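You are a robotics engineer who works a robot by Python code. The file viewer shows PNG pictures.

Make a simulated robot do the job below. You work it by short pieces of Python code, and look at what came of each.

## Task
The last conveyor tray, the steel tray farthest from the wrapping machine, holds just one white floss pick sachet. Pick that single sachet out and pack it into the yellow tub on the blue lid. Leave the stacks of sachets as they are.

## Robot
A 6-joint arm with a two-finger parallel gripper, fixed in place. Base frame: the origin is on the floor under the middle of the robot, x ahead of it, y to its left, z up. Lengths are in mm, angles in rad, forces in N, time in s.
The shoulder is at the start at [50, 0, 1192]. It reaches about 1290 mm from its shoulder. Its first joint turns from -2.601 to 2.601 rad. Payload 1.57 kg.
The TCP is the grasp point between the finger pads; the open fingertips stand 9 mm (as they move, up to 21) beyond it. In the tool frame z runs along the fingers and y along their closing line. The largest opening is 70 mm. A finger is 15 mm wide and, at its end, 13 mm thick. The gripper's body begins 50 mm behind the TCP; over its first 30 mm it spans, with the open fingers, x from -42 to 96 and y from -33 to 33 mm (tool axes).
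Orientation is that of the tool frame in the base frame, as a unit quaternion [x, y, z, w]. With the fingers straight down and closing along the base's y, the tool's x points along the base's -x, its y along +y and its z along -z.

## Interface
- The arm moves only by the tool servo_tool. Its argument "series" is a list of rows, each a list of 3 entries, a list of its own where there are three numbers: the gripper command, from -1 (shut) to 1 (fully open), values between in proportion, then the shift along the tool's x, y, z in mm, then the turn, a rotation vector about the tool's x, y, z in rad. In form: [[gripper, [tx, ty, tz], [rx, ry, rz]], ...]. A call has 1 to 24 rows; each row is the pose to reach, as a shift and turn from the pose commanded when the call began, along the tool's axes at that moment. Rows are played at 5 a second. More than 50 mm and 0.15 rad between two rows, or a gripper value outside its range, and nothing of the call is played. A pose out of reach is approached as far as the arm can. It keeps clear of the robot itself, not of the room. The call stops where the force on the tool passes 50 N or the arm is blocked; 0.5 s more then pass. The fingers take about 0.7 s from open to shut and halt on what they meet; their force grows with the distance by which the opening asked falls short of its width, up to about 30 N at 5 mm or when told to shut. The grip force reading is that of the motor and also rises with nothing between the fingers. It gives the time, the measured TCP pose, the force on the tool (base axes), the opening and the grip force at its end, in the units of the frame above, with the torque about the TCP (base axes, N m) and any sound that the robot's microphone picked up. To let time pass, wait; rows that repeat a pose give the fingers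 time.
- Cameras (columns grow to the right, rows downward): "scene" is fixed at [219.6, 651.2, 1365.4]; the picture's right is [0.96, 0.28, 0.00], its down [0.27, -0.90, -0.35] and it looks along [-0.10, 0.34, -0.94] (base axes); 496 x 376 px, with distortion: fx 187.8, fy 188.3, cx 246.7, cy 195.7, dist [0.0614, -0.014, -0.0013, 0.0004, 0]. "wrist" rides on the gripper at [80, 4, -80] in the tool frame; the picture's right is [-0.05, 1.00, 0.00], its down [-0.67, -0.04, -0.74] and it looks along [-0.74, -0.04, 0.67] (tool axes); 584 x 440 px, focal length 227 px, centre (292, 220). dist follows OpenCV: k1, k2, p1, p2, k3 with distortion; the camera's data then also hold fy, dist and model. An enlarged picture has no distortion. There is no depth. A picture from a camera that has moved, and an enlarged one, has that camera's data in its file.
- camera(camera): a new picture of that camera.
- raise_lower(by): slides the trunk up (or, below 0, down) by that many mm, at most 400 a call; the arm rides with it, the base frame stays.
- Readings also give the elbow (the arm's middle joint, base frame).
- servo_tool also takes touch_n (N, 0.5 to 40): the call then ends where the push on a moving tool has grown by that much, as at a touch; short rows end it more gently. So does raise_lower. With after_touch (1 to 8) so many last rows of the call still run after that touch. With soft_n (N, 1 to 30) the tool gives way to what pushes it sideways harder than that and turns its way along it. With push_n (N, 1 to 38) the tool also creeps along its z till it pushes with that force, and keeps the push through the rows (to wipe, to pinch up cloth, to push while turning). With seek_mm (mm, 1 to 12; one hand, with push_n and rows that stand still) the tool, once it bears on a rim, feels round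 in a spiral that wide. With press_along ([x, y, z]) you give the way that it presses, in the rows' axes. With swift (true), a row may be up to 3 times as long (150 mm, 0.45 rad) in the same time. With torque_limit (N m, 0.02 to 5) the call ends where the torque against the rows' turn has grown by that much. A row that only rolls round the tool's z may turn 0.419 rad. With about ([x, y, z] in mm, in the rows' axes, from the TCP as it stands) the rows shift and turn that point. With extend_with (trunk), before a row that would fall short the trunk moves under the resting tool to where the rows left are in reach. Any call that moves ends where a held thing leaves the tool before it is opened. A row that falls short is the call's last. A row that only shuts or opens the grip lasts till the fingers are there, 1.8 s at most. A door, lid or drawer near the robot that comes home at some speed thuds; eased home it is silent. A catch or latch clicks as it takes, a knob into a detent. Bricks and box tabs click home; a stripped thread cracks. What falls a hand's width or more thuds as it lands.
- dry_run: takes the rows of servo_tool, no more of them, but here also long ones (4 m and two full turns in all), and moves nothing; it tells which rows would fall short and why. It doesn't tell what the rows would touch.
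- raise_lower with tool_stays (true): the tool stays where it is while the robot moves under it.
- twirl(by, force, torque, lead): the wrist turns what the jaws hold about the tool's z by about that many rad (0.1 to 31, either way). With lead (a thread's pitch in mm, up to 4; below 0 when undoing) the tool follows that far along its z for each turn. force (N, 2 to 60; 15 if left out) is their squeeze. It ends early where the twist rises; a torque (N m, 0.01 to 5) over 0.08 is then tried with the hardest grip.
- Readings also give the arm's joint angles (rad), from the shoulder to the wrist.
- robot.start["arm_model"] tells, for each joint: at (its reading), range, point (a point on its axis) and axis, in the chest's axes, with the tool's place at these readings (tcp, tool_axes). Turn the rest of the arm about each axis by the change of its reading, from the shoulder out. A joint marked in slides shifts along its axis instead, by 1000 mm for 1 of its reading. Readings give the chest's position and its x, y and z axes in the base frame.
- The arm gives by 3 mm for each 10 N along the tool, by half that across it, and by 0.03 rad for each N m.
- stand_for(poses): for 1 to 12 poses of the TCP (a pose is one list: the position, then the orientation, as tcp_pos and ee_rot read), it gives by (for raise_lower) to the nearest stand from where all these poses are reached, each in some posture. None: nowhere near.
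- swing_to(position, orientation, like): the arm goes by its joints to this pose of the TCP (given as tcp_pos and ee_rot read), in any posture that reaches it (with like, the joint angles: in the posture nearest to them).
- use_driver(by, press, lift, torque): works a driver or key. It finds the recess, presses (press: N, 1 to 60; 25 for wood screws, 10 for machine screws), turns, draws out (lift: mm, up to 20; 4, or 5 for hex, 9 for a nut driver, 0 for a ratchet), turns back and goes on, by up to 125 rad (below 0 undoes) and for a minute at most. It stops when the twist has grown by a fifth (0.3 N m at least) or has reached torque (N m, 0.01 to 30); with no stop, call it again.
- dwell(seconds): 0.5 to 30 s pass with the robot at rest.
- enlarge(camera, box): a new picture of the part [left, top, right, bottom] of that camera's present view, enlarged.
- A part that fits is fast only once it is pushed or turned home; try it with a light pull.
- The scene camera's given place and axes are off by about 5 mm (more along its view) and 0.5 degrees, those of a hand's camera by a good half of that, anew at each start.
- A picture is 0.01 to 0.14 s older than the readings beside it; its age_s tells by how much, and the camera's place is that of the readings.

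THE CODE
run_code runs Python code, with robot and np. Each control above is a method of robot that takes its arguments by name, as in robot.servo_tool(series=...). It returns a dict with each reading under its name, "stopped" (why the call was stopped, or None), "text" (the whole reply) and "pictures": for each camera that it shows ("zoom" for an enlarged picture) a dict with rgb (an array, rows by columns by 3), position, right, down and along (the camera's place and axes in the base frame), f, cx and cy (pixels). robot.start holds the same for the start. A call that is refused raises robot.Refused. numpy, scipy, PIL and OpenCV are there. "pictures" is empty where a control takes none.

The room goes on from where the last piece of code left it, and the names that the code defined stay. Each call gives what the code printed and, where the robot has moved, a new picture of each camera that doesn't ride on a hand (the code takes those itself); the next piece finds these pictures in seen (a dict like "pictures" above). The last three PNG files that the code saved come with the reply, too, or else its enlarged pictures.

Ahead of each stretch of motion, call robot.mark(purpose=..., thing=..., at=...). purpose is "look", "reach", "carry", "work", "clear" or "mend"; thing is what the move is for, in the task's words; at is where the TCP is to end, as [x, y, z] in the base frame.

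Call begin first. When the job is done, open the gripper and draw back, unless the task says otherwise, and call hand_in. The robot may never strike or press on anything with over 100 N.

Request:
begin()

```text
The code runs in /workdir/runs/start0.
clock: 0.0
tcp_pos: [-46.9, 730.5, 1005.7]
ee_rot: [0.0, 1.0, -0.001, 0.0]
ft_force: [0.0, -0.4, 1.2]
wrist_torque: [0.01, 0.01, -0.02]
finger_gap: 69.8
grip_force: 0.1
joint angles: [-1.703, 0.0, 0.105, 0.152, 0.0, -1.571, 1.703]
elbow: [-32.5, 633.8, 1192.5]
trunk travel left (down, up): [-687.0, 283.0]
chest position: [-0.7, 0.1, 1192.5]
chest axes: [[1.0, -0.0004, 0.0003], [0.0004, 1.0, -0.0001], [-0.0003, 0.0001, 1.0]]
at 0 s; pictures: scene
```

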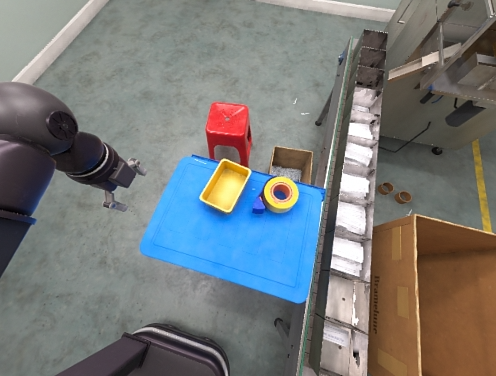

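```python
from PIL import Image
print(robot.start.keys())
print(robot.start['arm_model'])
for k,v in robot.start['pictures']['scene'].items():
    if k!='rgb': print(k,v)
r=robot.enlarge(camera='scene',box=[290,256,410,376])
Image.fromarray(r['pictures']['zoom']['rgb']).save('z1.png')
print({k:v for k,v in r['pictures']['zoom'].items() if k!='rgb'}); z1=r['pictures']['zoom']
r=robot.enlarge(camera='scene',box=[170,130,330,250])
Image.fromarray(r['pictures']['zoom']['rgb']).save('z2.png'); z2=r['pictures']['zoom']
r=robot.camera(camera='wrist')
Image.fromarray(r['pictures']['wrist']['rgb']).save('w.png'); w0=r['pictures']['wrist']
print({k:v for k,v in w0.items() if k!='rgb'})
```

```text
dict_keys(['stopped', 'text', 'clock', 'tcp_pos', 'ee_rot', 'ft_force', 'wrist_torque', 'finger_gap', 'grip_force', 'joint angles', 'elbow', 'trunk travel left (down, up)', 'chest position', 'chest axes', 'pictures', 'arm_model'])
{'at': [-1.70292, 0.00017, 0.10559, 0.15149, 0.00017, -1.57045, 1.70327], 'range': [[-2.56563, 2.56563], [0.0, 0.0], [0.0, 0.31416], [0.0, 0.31416], [-2.86234, 2.86234], [-2.00713, 2.00713], [-3.00197, 3.00197]], 'point': [[50.3, -0.1, -109.9], [50.3, -0.1, 0.1], [-11.0, 461.4, 0.2], [-33.6, 631.4, 0.2], [-33.6, 631.4, 0.2], [-46.7, 730.5, 0.2], [-46.8, 730.5, -64.8]], 'axis': [[-0.0003, 0.0001, -1.0], [0.0, 0.0, 0.0], [-0.1317, 0.9913, 0.0001], [-0.1317, 0.9913, 0.0001], [-0.1317, 0.9913, 0.0001], [0.9913, 0.1317, -0.0003], [-0.0004, 0.0004, -1.0]], 'slides': [False, False, True, True, False, False, False], 'tcp': [-46.8, 730.6, -185.9], 'tool_axes': [[-1.0, 0.0004, 0.0004], [0.0004, 1.0, 0.0004], [-0.0004, 0.0004, -1.0]]}
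position [ 219.6  651.2 1365.4]
right [0.9588 0.2842 0.    ]
down [ 0.266  -0.8977 -0.3513]
along [-0.0998  0.3368 -0.9363]
f 187.8
cx 246.7
cy 195.7
fy 188.3
dist [ 0.0614 -0.014  -0.0013  0.0004  0.    ]
model radial
age_s 0.07
{'position': array([ 219.6,  651.2, 1365.4]), 'right': array([0.9588, 0.2842, 0.    ]), 'down': array([ 0.266 , -0.8977, -0.3513]), 'along': array([-0.0998,  0.3368, -0.9363]), 'f': 613.7, 'cx': -76.4, 'cy': -189.8, 'age_s': 0.07}
{'position': array([-128.1,  734.8, 1086.2]), 'right': array([ 5.510e-02,  9.984e-01, -6.000e-04]), 'down': array([ 0.667 , -0.0364,  0.7442]), 'along': array([ 0.743 , -0.0414, -0.668 ]), 'f': 227.0, 'cx': 292.0, 'cy': 220.0, 'age_s': 0.041}
at 0 s; pictures: z1.png, z2.png, w.png
```

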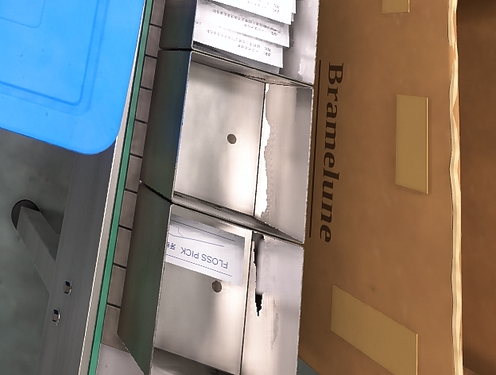

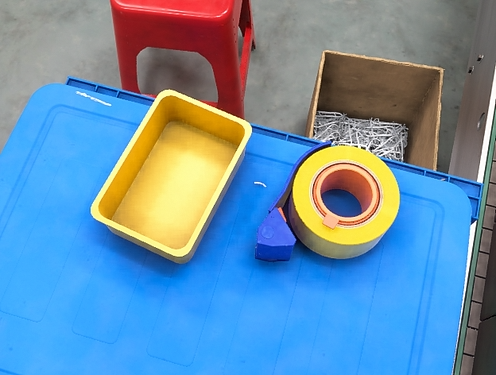

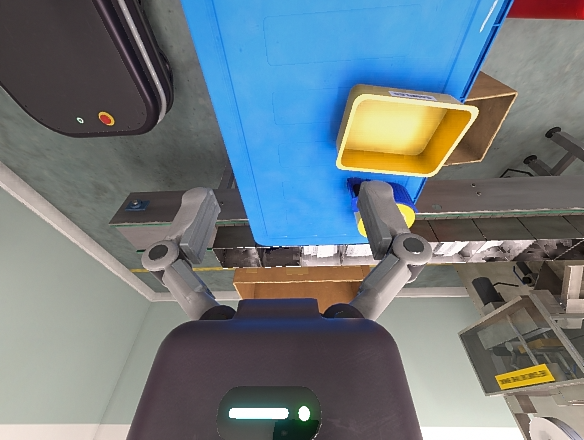

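```python
def save(p,name,s=2):
    im=Image.fromarray(p['rgb']); im=im.resize((im.width*s,im.height*s),Image.LANCZOS); im.save(name)
z3=robot.enlarge(camera='scene',box=[300,310,384,376])['pictures']['zoom']; save(z3,'z3.png')
print({k:v for k,v in z3.items() if k!='rgb'})
z4=robot.enlarge(camera='wrist',box=[190,200,330,300])['pictures']['zoom']; save(z4,'z4.png')
print({k:v for k,v in z4.items() if k!='rgb'})
s0=robot.start['pictures']['scene']; save(s0,'s0.png',3)
```

```text
{'position': array([ 219.6,  651.2, 1365.4]), 'right': array([0.9588, 0.2842, 0.    ]), 'down': array([ 0.266 , -0.8977, -0.3513]), 'along': array([-0.0998,  0.3368, -0.9363]), 'f': 1118.4, 'cx': -297.1, 'cy': -653.7, 'age_s': 0.07}
{'position': array([-128.1,  734.8, 1086.2]), 'right': array([ 5.510e-02,  9.984e-01, -6.000e-04]), 'down': array([ 0.667 , -0.0364,  0.7442]), 'along': array([ 0.743 , -0.0414, -0.668 ]), 'f': 946.7, 'cx': 425.5, 'cy': 94.9, 'age_s': 0.041}
at 0 s; pictures: z3.png, z4.png, s0.png
```

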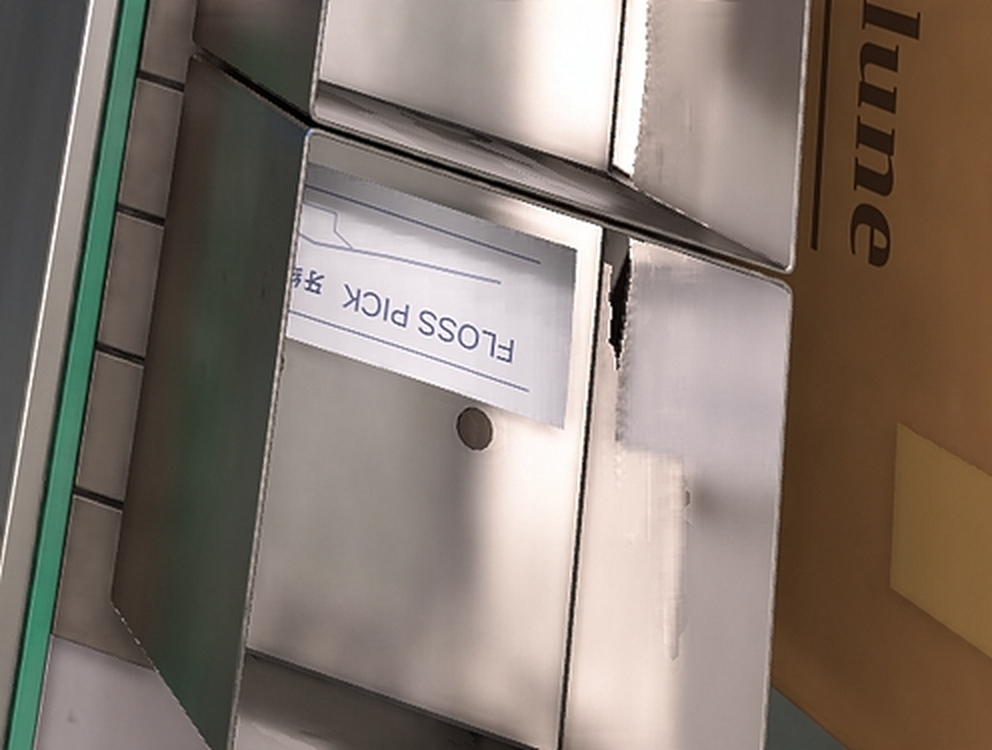

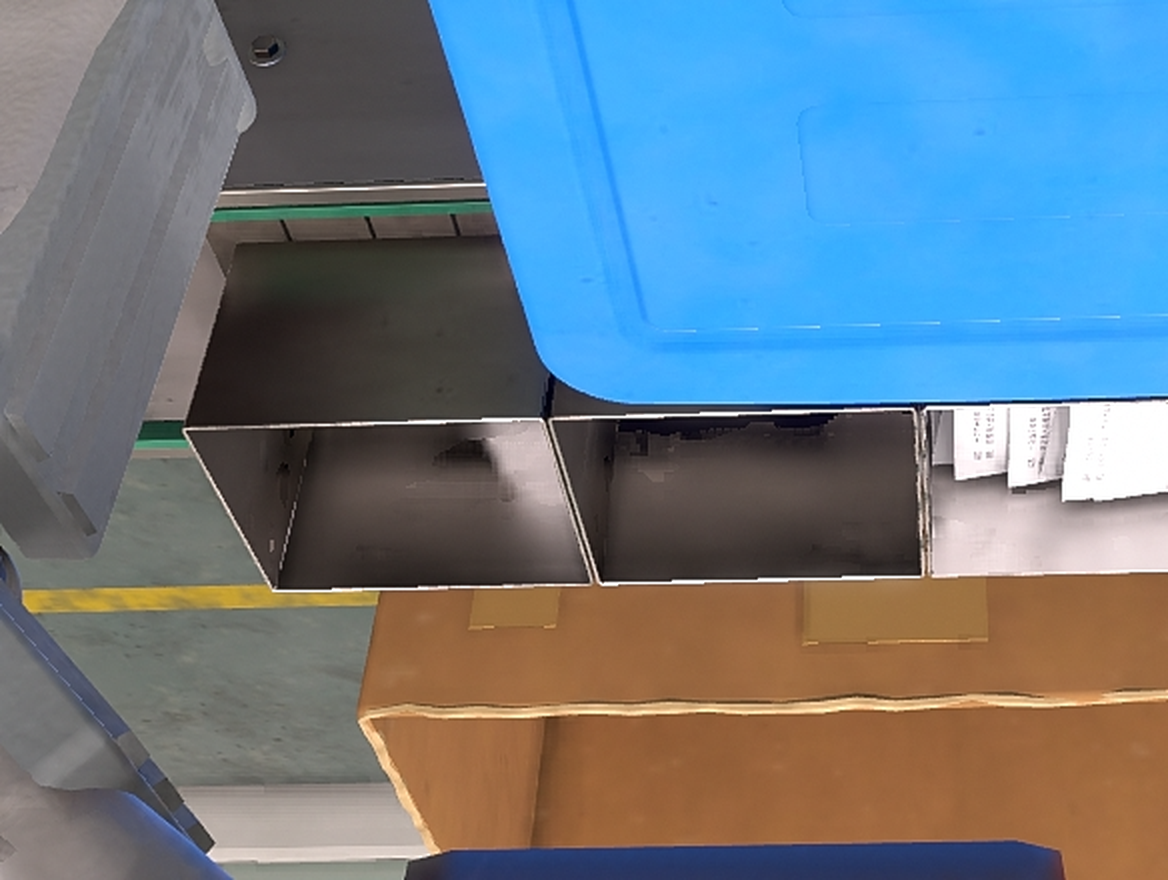

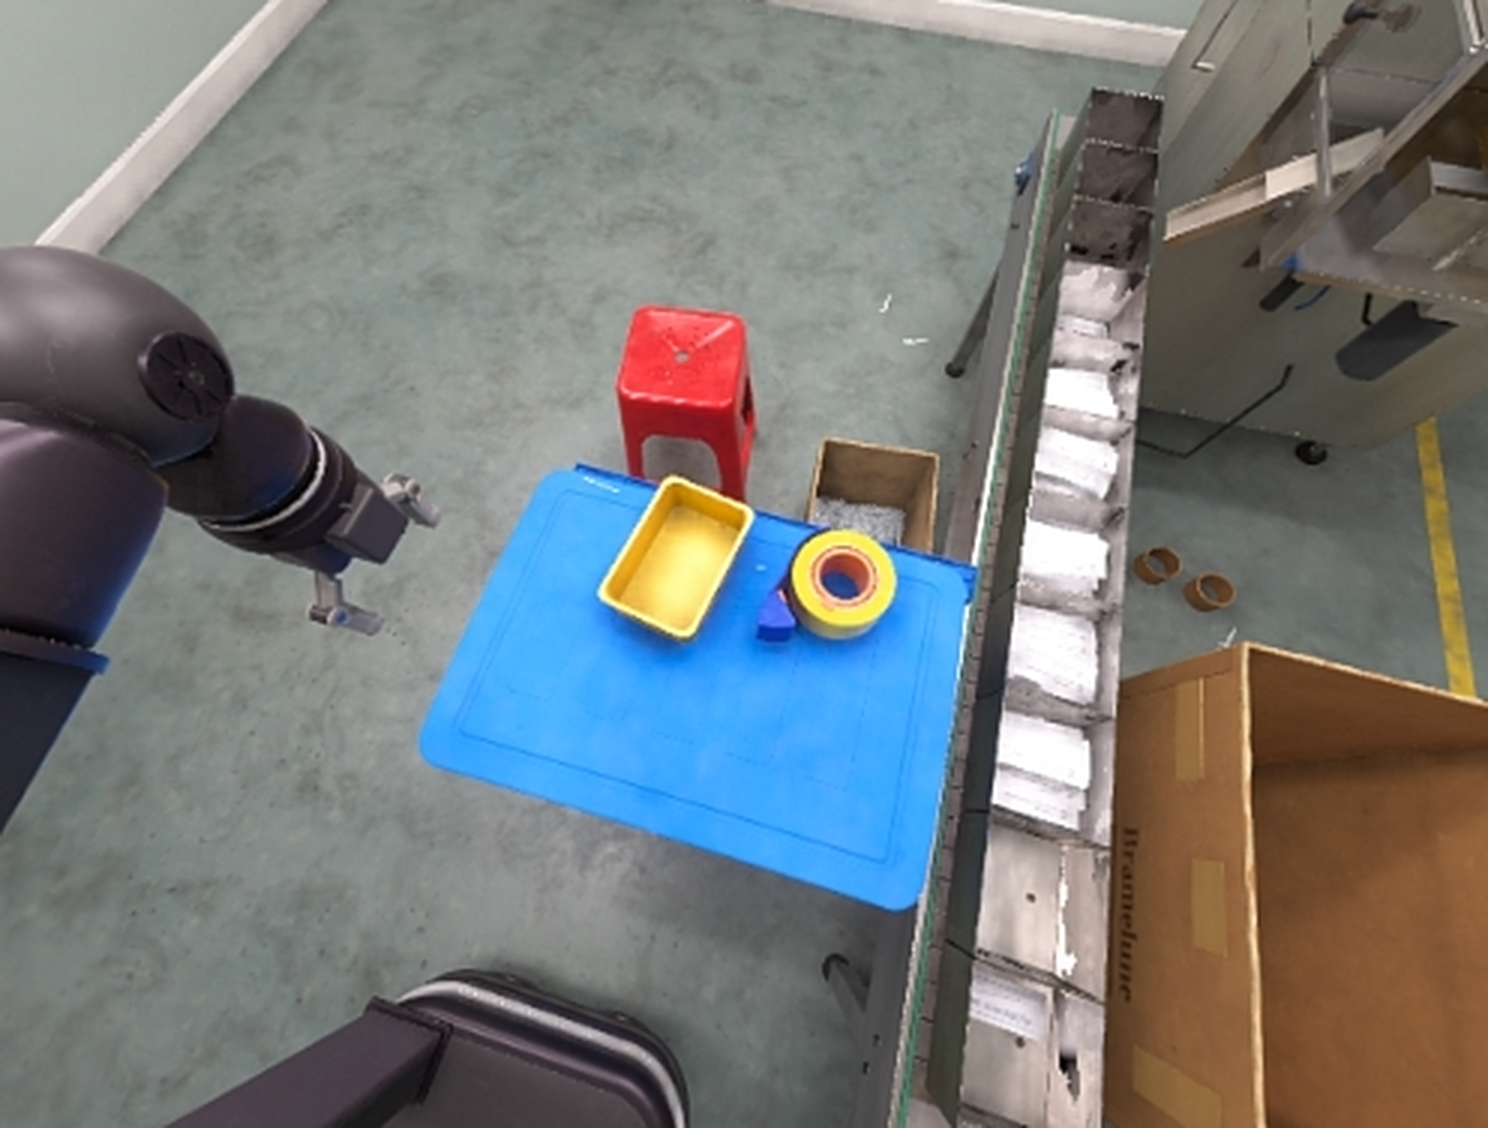

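```python
import cv2
from scipy.spatial.transform import Rotation as Rot
np.set_printoptions(precision=1,suppress=True)
def ray(p,u,v,s=1):
    u=(u+0.5)/s-0.5; v=(v+0.5)/s-0.5
    if 'dist' in p:
        K=np.array([[p['f'],0,p['cx']],[0,p['fy'],p['cy']],[0,0,1]])
        x,y=cv2.undistortPoints(np.array([[[u,v]]],float),K,np.array(p['dist']))[0,0]
    else:
        x=(u-p['cx'])/p['f']; y=(v-p['cy'])/p['f']
    d=np.array(p['along'])+x*np.array(p['right'])+y*np.array(p['down'])
    return np.array(p['position'],float),d/np.linalg.norm(d)
def tri(*rs):
    A=sum(np.eye(3)-np.outer(d,d) for o,d in rs); b=sum((np.eye(3)-np.outer(d,d))@o for o,d in rs)
    X=np.linalg.solve(A,b)
    return X,[round(float(np.linalg.norm(np.cross(X-o,d))),1) for o,d in rs]
def atz(r,z):
    o,d=r; return o+d*(z-o[2])/d[2]
def proj(p,X,s=1):
    d=np.array(X)-p['position']; z=d@p['along']
    return np.array([(p['cx']+p['f']*(d@p['right'])/z+.5)*s-.5,(p['cy']+p['f']*(d@p['down'])/z+.5)*s-.5])
print('near top',tri(ray(z3,310,130,2),ray(z4,545,420,2)))
print('far top',tri(ray(z3,792,285,2),ray(z4,593,583,2)))
print('near bottom end',tri(ray(z3,113,600,2),ray(z4,235,245,2)))
z5=robot.enlarge(camera='wrist',box=[325,70,490,195])['pictures']['zoom']; save(z5,'z5.png')
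z6=robot.enlarge(camera='scene',box=[185,152,270,220])['pictures']['zoom']; save(z6,'z6.png')
```

```text
near top (array([507.6, 572.8, 635.7]), [0.2, 0.2])
far top (array([640.4, 572.7, 634.7]), [0.9, 0.9])
near bottom end (array([508.6, 421.9, 533.6]), [1.3, 1.3])
at 0 s; pictures: z5.png, z6.png
```

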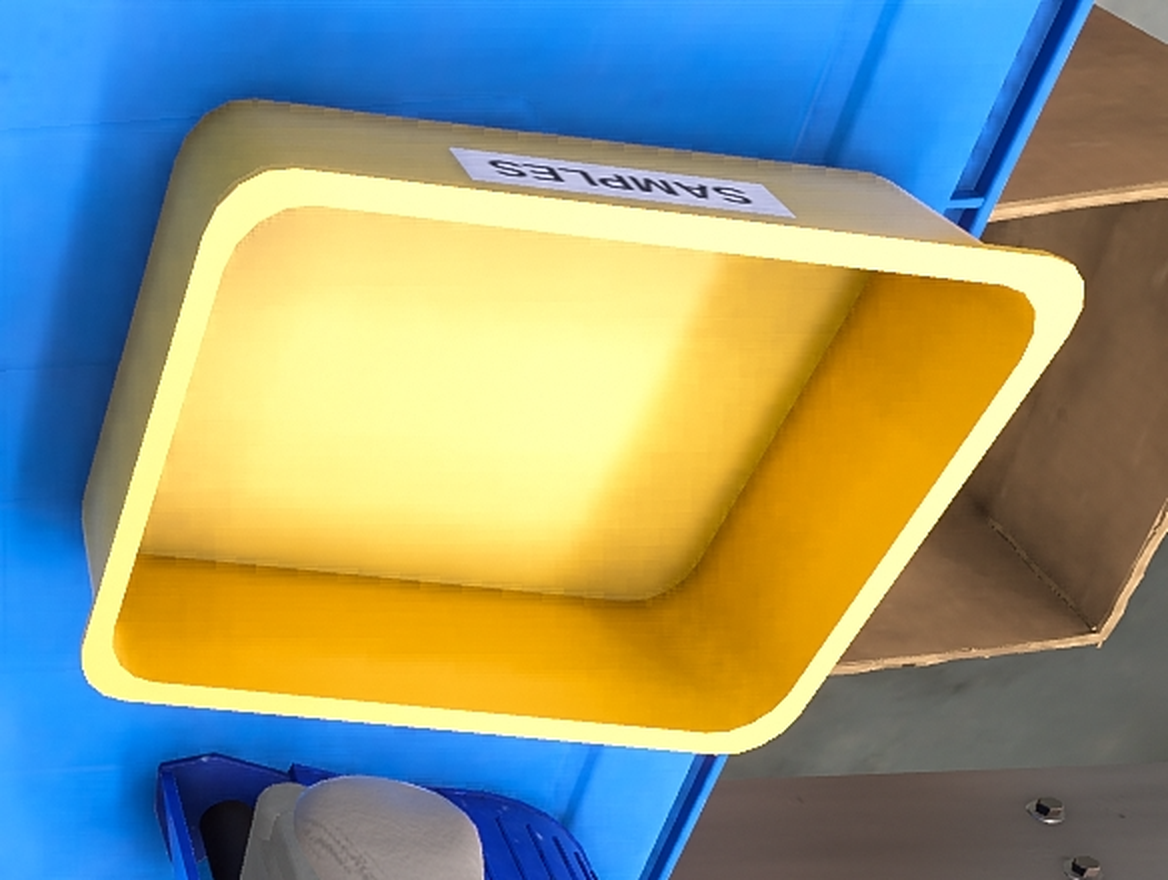

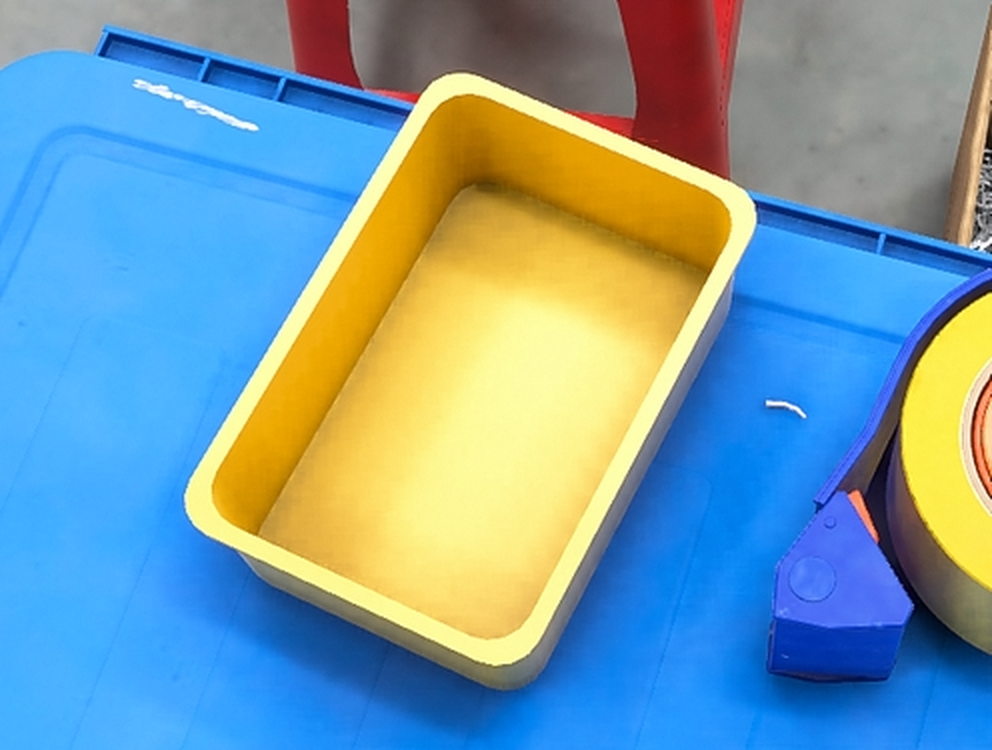

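```python
print('tub -x+y',tri(ray(z6,452,76,2),ray(z5,1078,266,2)))
print('tub +x+y',tri(ray(z6,752,200,2),ray(z5,765,745,2)))
print('tub +x-y',tri(ray(z6,515,662,2),ray(z5,88,683,2)))
print('tub -x-y',tri(ray(z6,187,517,2),ray(z5,238,180,2)))
for n,(u,v) in dict(a=(577,250),b=(563,430),c=(285,338),d=(309,162),hole=(475,428),farfloor1=(603,228),farfloor2=(560,745),endfloor=(247,648)).items():
    print(n,atz(ray(z3,u,v,2),536), atz(ray(z3,u,v,2),545))
for n,(u,v) in dict(a=(186,429),b=(275,591)).items():
    print(n,atz(ray(z4,u,v,2),635))
print('lid rib',tri(ray(z6,287,80,2),ray(z5,985,203,2)))
print('box corner?',atz(ray(z4,360,718,2),700))
for z in (700,720,740,760,780):
    print(z,'lid',[atz(ray(s0,u,v,3),z) for u,v in [(420,760),(915,915),(975,570),(545,465)]], atz(ray(z4,570,385,2),z))
print('lid corner',tri(ray(z1,105,150),ray(z4,570,385,2)))
```

```text
tub -x+y (array([ 24.8, 997. , 740.1]), [2.1, 2.1])
tub +x+y (array([139.2, 975. , 749.8]), [2.0, 2.0])
tub +x-y (array([113.6, 801. , 745.8]), [0.5, 0.5])
tub -x-y (array([ -2.3, 819.4, 741.2]), [2.0, 2.0])
a [632.  553.4 536. ] [627.5 554.4 545. ]
b [632.9 504.9 536. ] [628.5 506.5 545. ]
c [547.6 504.2 536. ] [544.1 505.8 545. ]
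d [547.8 553.1 536. ] [544.3 554.2 545. ]
hole [607.  497.7 536. ] [602.8 499.4 545. ]
farfloor1 [639.2 561.6 536. ] [634.7 562.6 545. ]
farfloor2 [640.5 427.1 536. ] [636.  429.5 545. ]
endfloor [548.5 423.8 536. ] [544.9 426.2 545. ]
a [506.9 422.8 635. ]
b [638.8 422.6 635. ]
lid rib (array([ -7.8, 947. , 787.4]), [4.8, 4.8])
box corner? [639.  474.2 700. ]
700 lid [array([-135.5,  593.8,  700. ]), array([419.1, 600.6, 700. ]), array([425.1, 997.7, 700. ]), array([-157.4,  985.5,  700. ])] [396.6 608.4 700. ]
720 lid [array([-124.9,  595.5,  720. ]), array([413.1, 602.1, 720. ]), array([418.9, 987.3, 720. ]), array([-146.1,  975.4,  720. ])] [369.4 614.9 720. ]
740 lid [array([-114.2,  597.2,  740. ]), array([407.1, 603.7, 740. ]), array([412.7, 976.9, 740. ]), array([-134.7,  965.4,  740. ])] [342.2 621.5 740. ]
760 lid [array([-103.5,  599. ,  760. ]), array([401.1, 605.2, 760. ]), array([406.5, 966.5, 760. ]), array([-123.4,  955.3,  760. ])] [315. 628. 760.]
780 lid [array([-92.8, 600.7, 780. ]), array([395.1, 606.7, 780. ]), array([400.4, 956. , 780. ]), array([-112.1,  945.3,  780. ])] [287.9 634.6 780. ]
lid corner (array([418.8, 604.2, 683.8]), [1.1, 1.1])
at 0 s; pictures: none, as the robot has not moved
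```

```python
z7=robot.enlarge(camera='scene',box=[50,125,170,220])['pictures']['zoom']; save(z7,'z7.png')
save(w0,'w0.png')
z8=robot.enlarge(camera='scene',box=[0,70,200,280])['pictures']['zoom']; save(z8,'z8.png')
```

```text
at 0 s; pictures: z7.png, w0.png, z8.png
```

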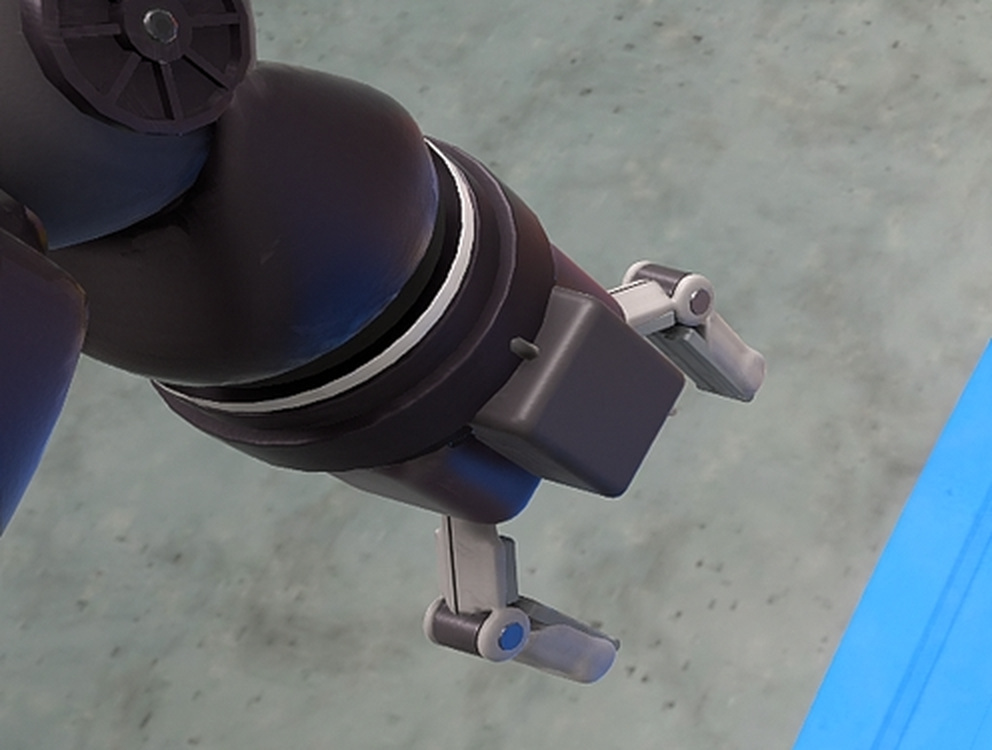

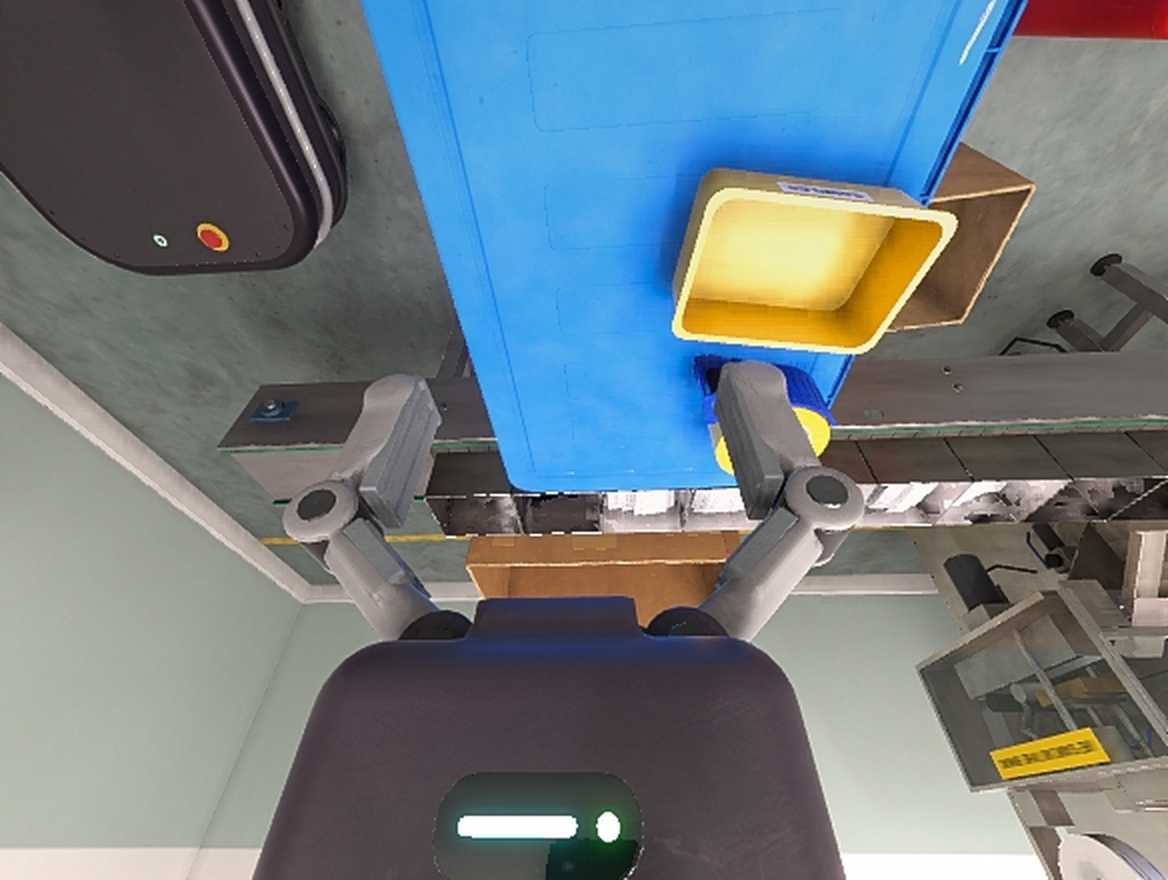

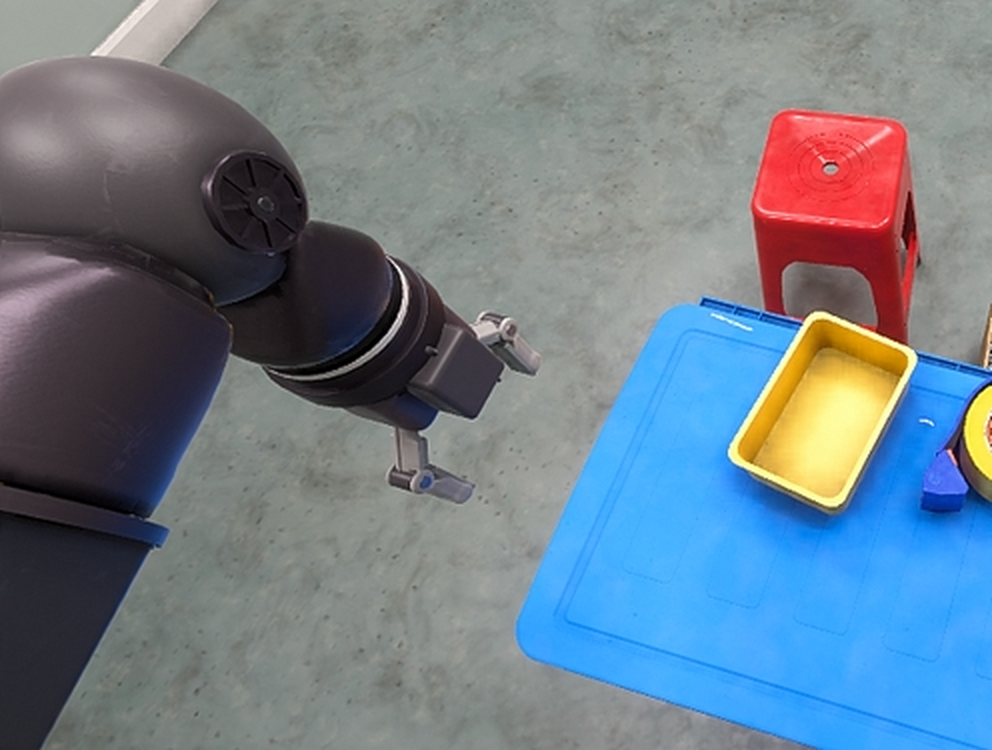

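```python
P0=np.array(robot.start['tcp_pos']); R0=Rot.from_quat(robot.start['ee_rot'])
def toolray(r,P,R): return R.inv().apply(r[0]-P),R.inv().apply(r[1])
def atax(r,i,val):
    o,d=r; return o+d*(val-o[i])/d[i]
for n,(u,v,x) in dict(kL=(317,503,9),kR=(825,489,9),kLo=(283,520,8),kRo=(864,503,8),tipLin=(418,378,7),tipLout=(368,388,6),tipRin=(728,365,7),tipRout=(782,372,6),padLtop=(375,487,7.5),padLtop2=(400,527,-7.5),padRtop=(765,477,7.5),padRtop2=(748,519,-7.5)).items():
    print(n,atax(toolray(ray(w0,u,v,2),P0,R0),0,x))
for n,(u,v,x) in dict(kL=(511,636,-9),kR=(699,298,-9),box1=(620,495,-42),box2=(686,378,-42),box3=(590,297,-42),box4=(525,435,-42),tipL=(600,682,-7),tipR=(752,400,-7)).items():
    print(n,atax(toolray(ray(z7,u,v,2),P0,R0),0,x))
# ring silhouette distance from the tool axis
for u,v in [(152,382),(428,138),(205,432),(480,160),(255,460),(545,240),(100,362),(380,85)]:
    o,d=toolray(ray(z7,u,v,2),P0,R0); t=-(o[:2]@d[:2])/(d[:2]@d[:2]); X=o+t*d; print((u,v),X,np.linalg.norm(X[:2]))
z9=robot.enlarge(camera='wrist',box=[120,170,300,330])['pictures']['zoom']; save(z9,'z9.png')
print(robot.stand_for(poses=[[560,528,548,0,1,0,0],[560,528,800,0,1,0,0],[70,900,720,0,1,0,0]]))
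```

```text
kL [  9.  -52.9 -29.5]
kR [  9.   45.6 -30.2]
kLo [  8.  -59.  -32.6]
kRo [  8.   52.1 -32.9]
tipLin [  7.  -43.   10.2]
tipLout [  6.  -56.    8.2]
tipRin [ 7.  36.3  9.9]
tipRout [ 6.  49.3  7.5]
padLtop [  7.5 -43.2 -24.9]
padLtop2 [ -7.5 -43.3 -25.4]
padRtop [  7.5  36.  -25.8]
padRtop2 [ -7.5  35.7 -26.1]
kL [ -9.  -47.2 -31.3]
kR [ -9.   43.8 -32.4]
box1 [-42.  -16.4 -65.9]
box2 [-42.   12.5 -65.7]
box3 [ -42.    12.2 -100.4]
box4 [-42.  -17.1 -96.8]
tipL [ -7.  -47.9   6.5]
tipR [-7.  34.3  6.6]
(152, 382) [   5.7  -32.4 -121. ] 32.91238878303817
(428, 138) [ -11.6   27.6 -119.3] 29.941283651428346
(205, 432) [   5.8  -35.8 -107.3] 36.28402883596659
(480, 160) [ -13.3   30.5 -109.1] 33.306768420597834
(255, 460) [  5.8 -36.2 -95.5] 36.645654819338496
(545, 240) [-11.7  27.7 -84. ] 30.053780598034905
(100, 362) [   5.7  -33.5 -130.4] 34.00129144644481
(380, 85) [ -12.3   28.8 -133.6] 31.36238067406589
{'stopped': None, 'text': 'by: None', 'by': None, 'pictures': {}}
at 0 s; pictures: scene, z9.png
```

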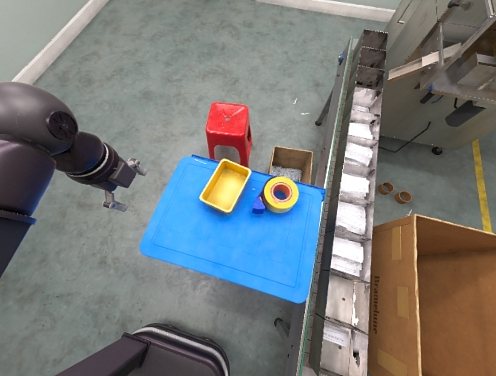

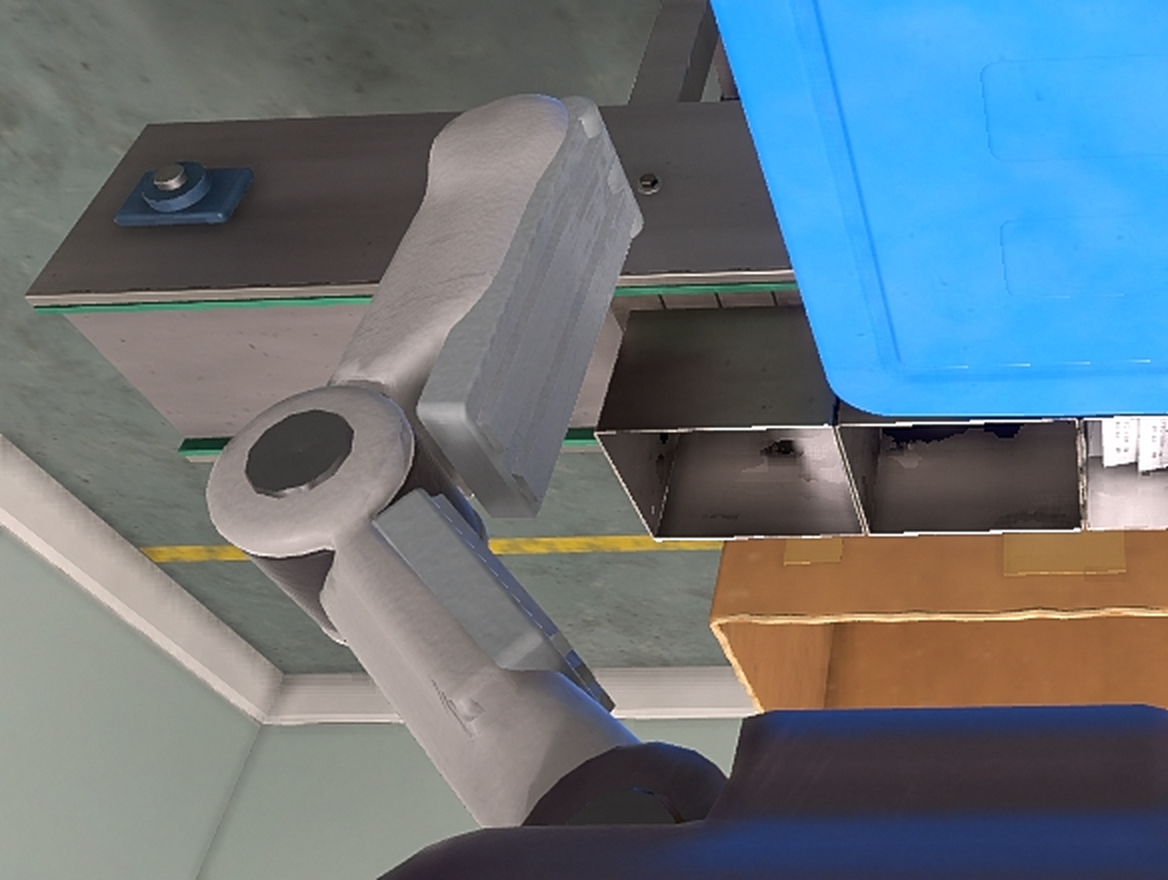

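```python
for p in ([560,528,548,0,1,0,0],[560,528,800,0,1,0,0],[70,900,720,0,1,0,0]):
    print(robot.stand_for(poses=[p])['text'])
print(robot.stand_for(poses=[[560,528,548,0,1,0,0],[560,528,600,0,1,0,0]])['text'])
print(robot.stand_for(poses=[[560,528,548,0,1,0,0],[560,528,700,0,1,0,0]])['text'])
def rel(P,R,Pc,Rc,g): return [float(g),[float(a) for a in Rc.inv().apply(np.array(P)-Pc)],[float(a) for a in (Rc.inv()*R).as_rotvec()]]
for z in (1005,980,950,900,800,548):
    print(z,robot.dry_run(series=[rel([560,528,z],R0,P0,R0,1)])['text'])
```

```text
by: None
by: None
by: None
by: None
by: None
1005 every row is in reach
980 would fall short: row 1 (row 1: the arm can't take that pose from this posture; short by 579.0 mm and 0.0 rad; no clear posture reaches the last pose from here; with extend_with the robot looks for a place from which the rows are in reach)
950 would fall short: row 1 (row 1: the arm can't take that pose from this posture; short by 618.0 mm and 0.0 rad; no clear posture reaches the last pose from here; with extend_with the robot looks for a place from which the rows are in reach)
900 would fall short: row 1 (row 1: the arm can't take that pose from this posture; short by 636.0 mm and 0.0 rad; no clear posture reaches the last pose from here; with extend_with the robot looks for a place from which the rows are in reach)
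800 would fall short: row 1 (row 1: the arm can't take that pose from this posture; short by 668.0 mm and 0.0 rad; no clear posture reaches the last pose from here; with extend_with the robot looks for a place from which the rows are in reach)
548 would fall short: row 1 (row 1: the arm can't take that pose from this posture; short by 785.0 mm and 0.0 rad; no clear posture reaches the last pose from here; with extend_with the robot looks for a place from which the rows are in reach)
at 0 s; pictures: scene
```

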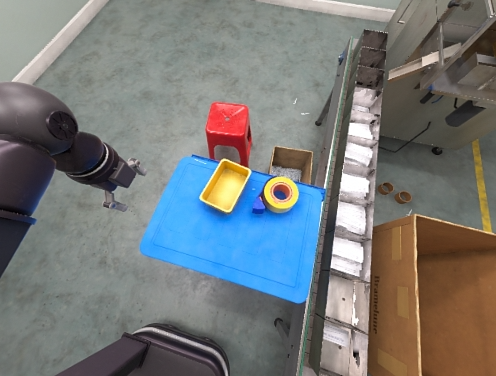

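```python
for dz in (-1,-2,-4,-8,-12,-20,-40,5,10,20):
    print(dz,robot.dry_run(series=[rel(P0+[0,0,dz],R0,P0,R0,1)])['text'])
try:
    print(robot.dry_run(series=[rel([560,528,800],R0,P0,R0,1)],extend_with='trunk')['text'])
except Exception as e: print('ERR',e)
rows=[rel(P0+(np.array([560,528,800])-P0)*i/20,R0,P0,R0,1) for i in range(1,21)]
print(robot.dry_run(series=rows))
import inspect
print([a for a in dir(robot) if not a.startswith('_')])
for z in range(540,660,10):
    print(z,robot.stand_for(poses=[[560,528,z,0,1,0,0]])['text'])
```

```text
-1 every row is in reach
-2 every row is in reach
-4 would fall short: row 1 (row 1: the arm can't take that pose from this posture; short by 4.0 mm and 0.0 rad; no clear posture reaches the last pose from here; with extend_with the robot looks for a place from which the rows are in reach)
-8 would fall short: row 1 (row 1: the arm can't take that pose from this posture; short by 8.0 mm and 0.0 rad; no clear posture reaches the last pose from here; with extend_with the robot looks for a place from which the rows are in reach)
-12 would fall short: row 1 (row 1: the arm can't take that pose from this posture; short by 12.0 mm and 0.0 rad; no clear posture reaches the last pose from here; with extend_with the robot looks for a place from which the rows are in reach)
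-20 would fall short: row 1 (row 1: the arm can't take that pose from this posture; short by 20.0 mm and 0.0 rad; no clear posture reaches the last pose from here; with extend_with the robot looks for a place from which the rows are in reach)
-40 would fall short: row 1 (row 1: the arm can't take that pose from this posture; short by 40.0 mm and 0.0 rad; no clear posture reaches the last pose from here; with extend_with the robot looks for a place from which the rows are in reach)
5 would fall short: row 1 (row 1: the arm can't take that pose from this posture; short by 5.0 mm and 0.0 rad; no clear posture reaches the last pose from here; it does with the tool turned by [-0.262, 0.0, 0.0] rad about the base axes; with extend_with the robot looks for a place from which the rows are in reach)
10 would fall short: row 1 (row 1: the arm can't take that pose from this posture; short by 10.0 mm and 0.0 rad; no clear posture reaches the last pose from here; with extend_with the robot looks for a place from which the rows are in reach)
20 would fall short: row 1 (row 1: the arm can't take that pose from this posture; short by 20.0 mm and 0.0 rad; no clear posture reaches the last pose from here; with extend_with the robot looks for a place from which the rows are in reach)
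would fall short: row 1 (row 1: the arm can't take that pose from this posture; short by 668.0 mm and 0.0 rad; no clear posture reaches the last pose from here; with extend_with the robot looks for a place from which the rows are in reach)
{'stopped': None, 'text': "would fall short: row 1, 2, 3, 4, 5, 6, 7, 8, 9, 10, 11, 12, 13, 14, 15, 16, 17, 18, 19, 20 (row 1: the arm can't take that pose from this posture; short by 30.0 mm and 0.0 rad; no clear posture reaches the last pose from here; with extend_with the robot looks for a place from which the rows are in reach)", 'would fall short': "row 1, 2, 3, 4, 5, 6, 7, 8, 9, 10, 11, 12, 13, 14, 15, 16, 17, 18, 19, 20 (row 1: the arm can't take that pose from this posture; short by 30.0 mm and 0.0 rad; no clear posture reaches the last pose from here; with extend_with the robot looks for a place from which the rows are in reach)", 'pictures': {}}
['Refused', 'start']
540 by: None
550 by: None
560 by: None
570 by: None
580 by: None
590 by: None
600 by: None
610 by: None
620 by: None
630 by: None
640 by: None
650 by: None
at 0 s; pictures: scene
```

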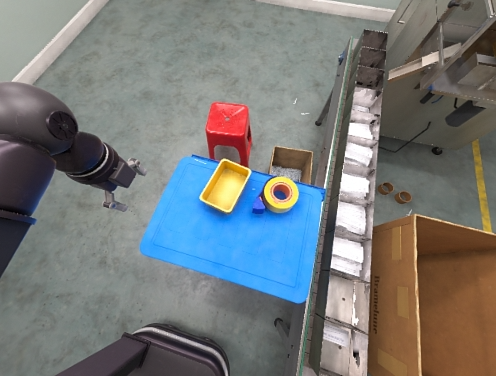

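```python
L=186.3
st=robot.start
Pc=P0.copy(); Rc=R0
Rdown=Rot.from_quat([0,1,0,0])
def ori(tilt,yaw=0,lean=0): return Rot.from_euler('z',yaw,degrees=True)*Rot.from_euler('x',lean,degrees=True)*Rdown*Rot.from_euler('y',tilt,degrees=True)
def gcmd(mm): return float(np.clip(mm/35-1,-1,1))
def prof(n):
    v=np.minimum(np.minimum(np.arange(1,n+1),np.arange(n,0,-1)),4.0); return np.cumsum(v)/v.sum()
def planar(xy,R,g0,g1,n):
    W0=Pc-L*Rc.apply([0,0,1]); W1=np.array([xy[0],xy[1],0])-L*R.apply([0,0,1]); W1[2]=W0[2]
    rv=(Rc.inv()*R).as_rotvec(); rows=[]
    for s in prof(n):
        Ri=Rc*Rot.from_rotvec(rv*s); Pi=W0+(W1-W0)*s+L*Ri.apply([0,0,1])
        rows.append(rel(Pi,Ri,Pc,Rc,g0+(g1-g0)*s))
    return rows,Pi
def upd(r):
    global st,Pc,Rc
    st=r; Pc=np.array(r['tcp_pos'],float); Rc=Rot.from_quat(r['ee_rot']); print(r['text'])
rows,Pe=planar([550,525],ori(24),1,gcmd(60),19)
d=robot.dry_run(series=rows)['text']; print(d,Pe)
if d.startswith('every'):
    robot.mark(purpose='reach',thing='single white floss pick sachet in the last tray',at=[550,525,680])
    upd(robot.servo_tool(series=rows))
    if not st['stopped']:
        w1=robot.camera(camera='wrist')['pictures']['wrist']; P1,R1=Pc.copy(),Rc; save(w1,'w1.png')
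```

```text
every row is in reach [ 550.   525.  1021.8]
clock: 4.2
tcp_pos: [549.3, 524.5, 1021.6]
ee_rot: [0.001, 0.978, 0.002, -0.206]
ft_force: [0.8, 0.0, -0.2]
wrist_torque: [0.0, 0.03, -0.01]
finger_gap: 60.8
grip_force: 0.1
joint angles: [-0.74, 0.0, 0.129, 0.168, 0.293, -1.871, 0.784]
elbow: [551.6, 455.0, 1191.8]
joints allow a turn about the tool's z of: [2.094, -3.665]
trunk travel left (down, up): [-687.0, 283.0]
chest position: [-0.4, 0.1, 1192.5]
chest axes: [[1.0, -0.0004, 0.0], [0.0004, 1.0, -0.0001], [0.0, 0.0001, 1.0]]
at 4 s; pictures: scene, w1.png
```

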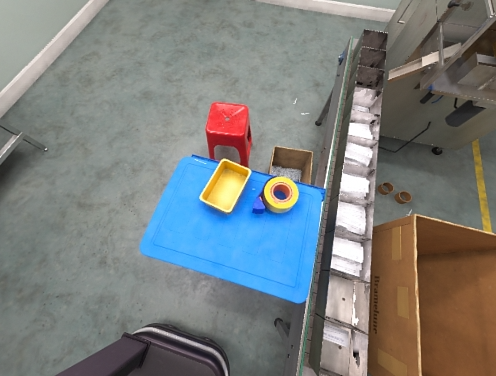

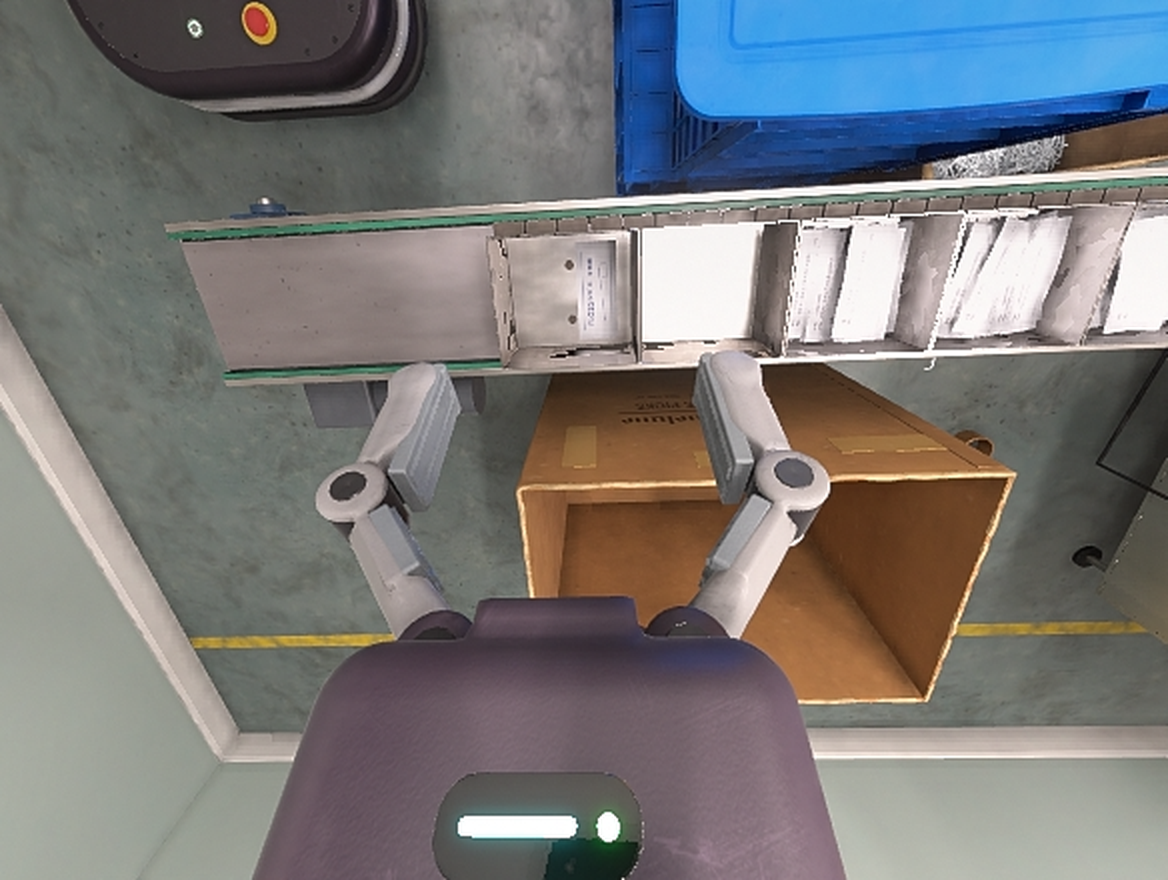

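```python
w1z=robot.enlarge(camera='wrist',box=[232,108,338,188])['pictures']['zoom']; save(w1z,'w1z.png')
upd(robot.raise_lower(by=-345))
w2=robot.camera(camera='wrist')['pictures']['wrist']; P2,R2=Pc.copy(),Rc; save(w2,'w2.png')
s2=robot.enlarge(camera='scene',box=[280,270,420,376])['pictures']['zoom']; save(s2,'s2.png')
```

```text
clock: 8.5
tcp_pos: [549.0, 524.4, 674.6]
ee_rot: [0.001, 0.978, 0.001, -0.209]
ft_force: [-0.2, -0.2, 0.3]
wrist_torque: [0.01, 0.02, -0.01]
finger_gap: 60.8
grip_force: 0.0
joint angles: [-0.74, 0.0, 0.129, 0.168, 0.293, -1.876, 0.787]
elbow: [552.2, 457.6, 845.2]
trunk travel left (down, up): [-342.0, 628.0]
chest position: [0.0, 0.9, 846.4]
chest axes: [[1.0, -0.0003, 0.0001], [0.0003, 1.0, -0.0001], [-0.0001, 0.0001, 1.0]]
at 9 s; pictures: scene, w1z.png, w2.png, s2.png
```

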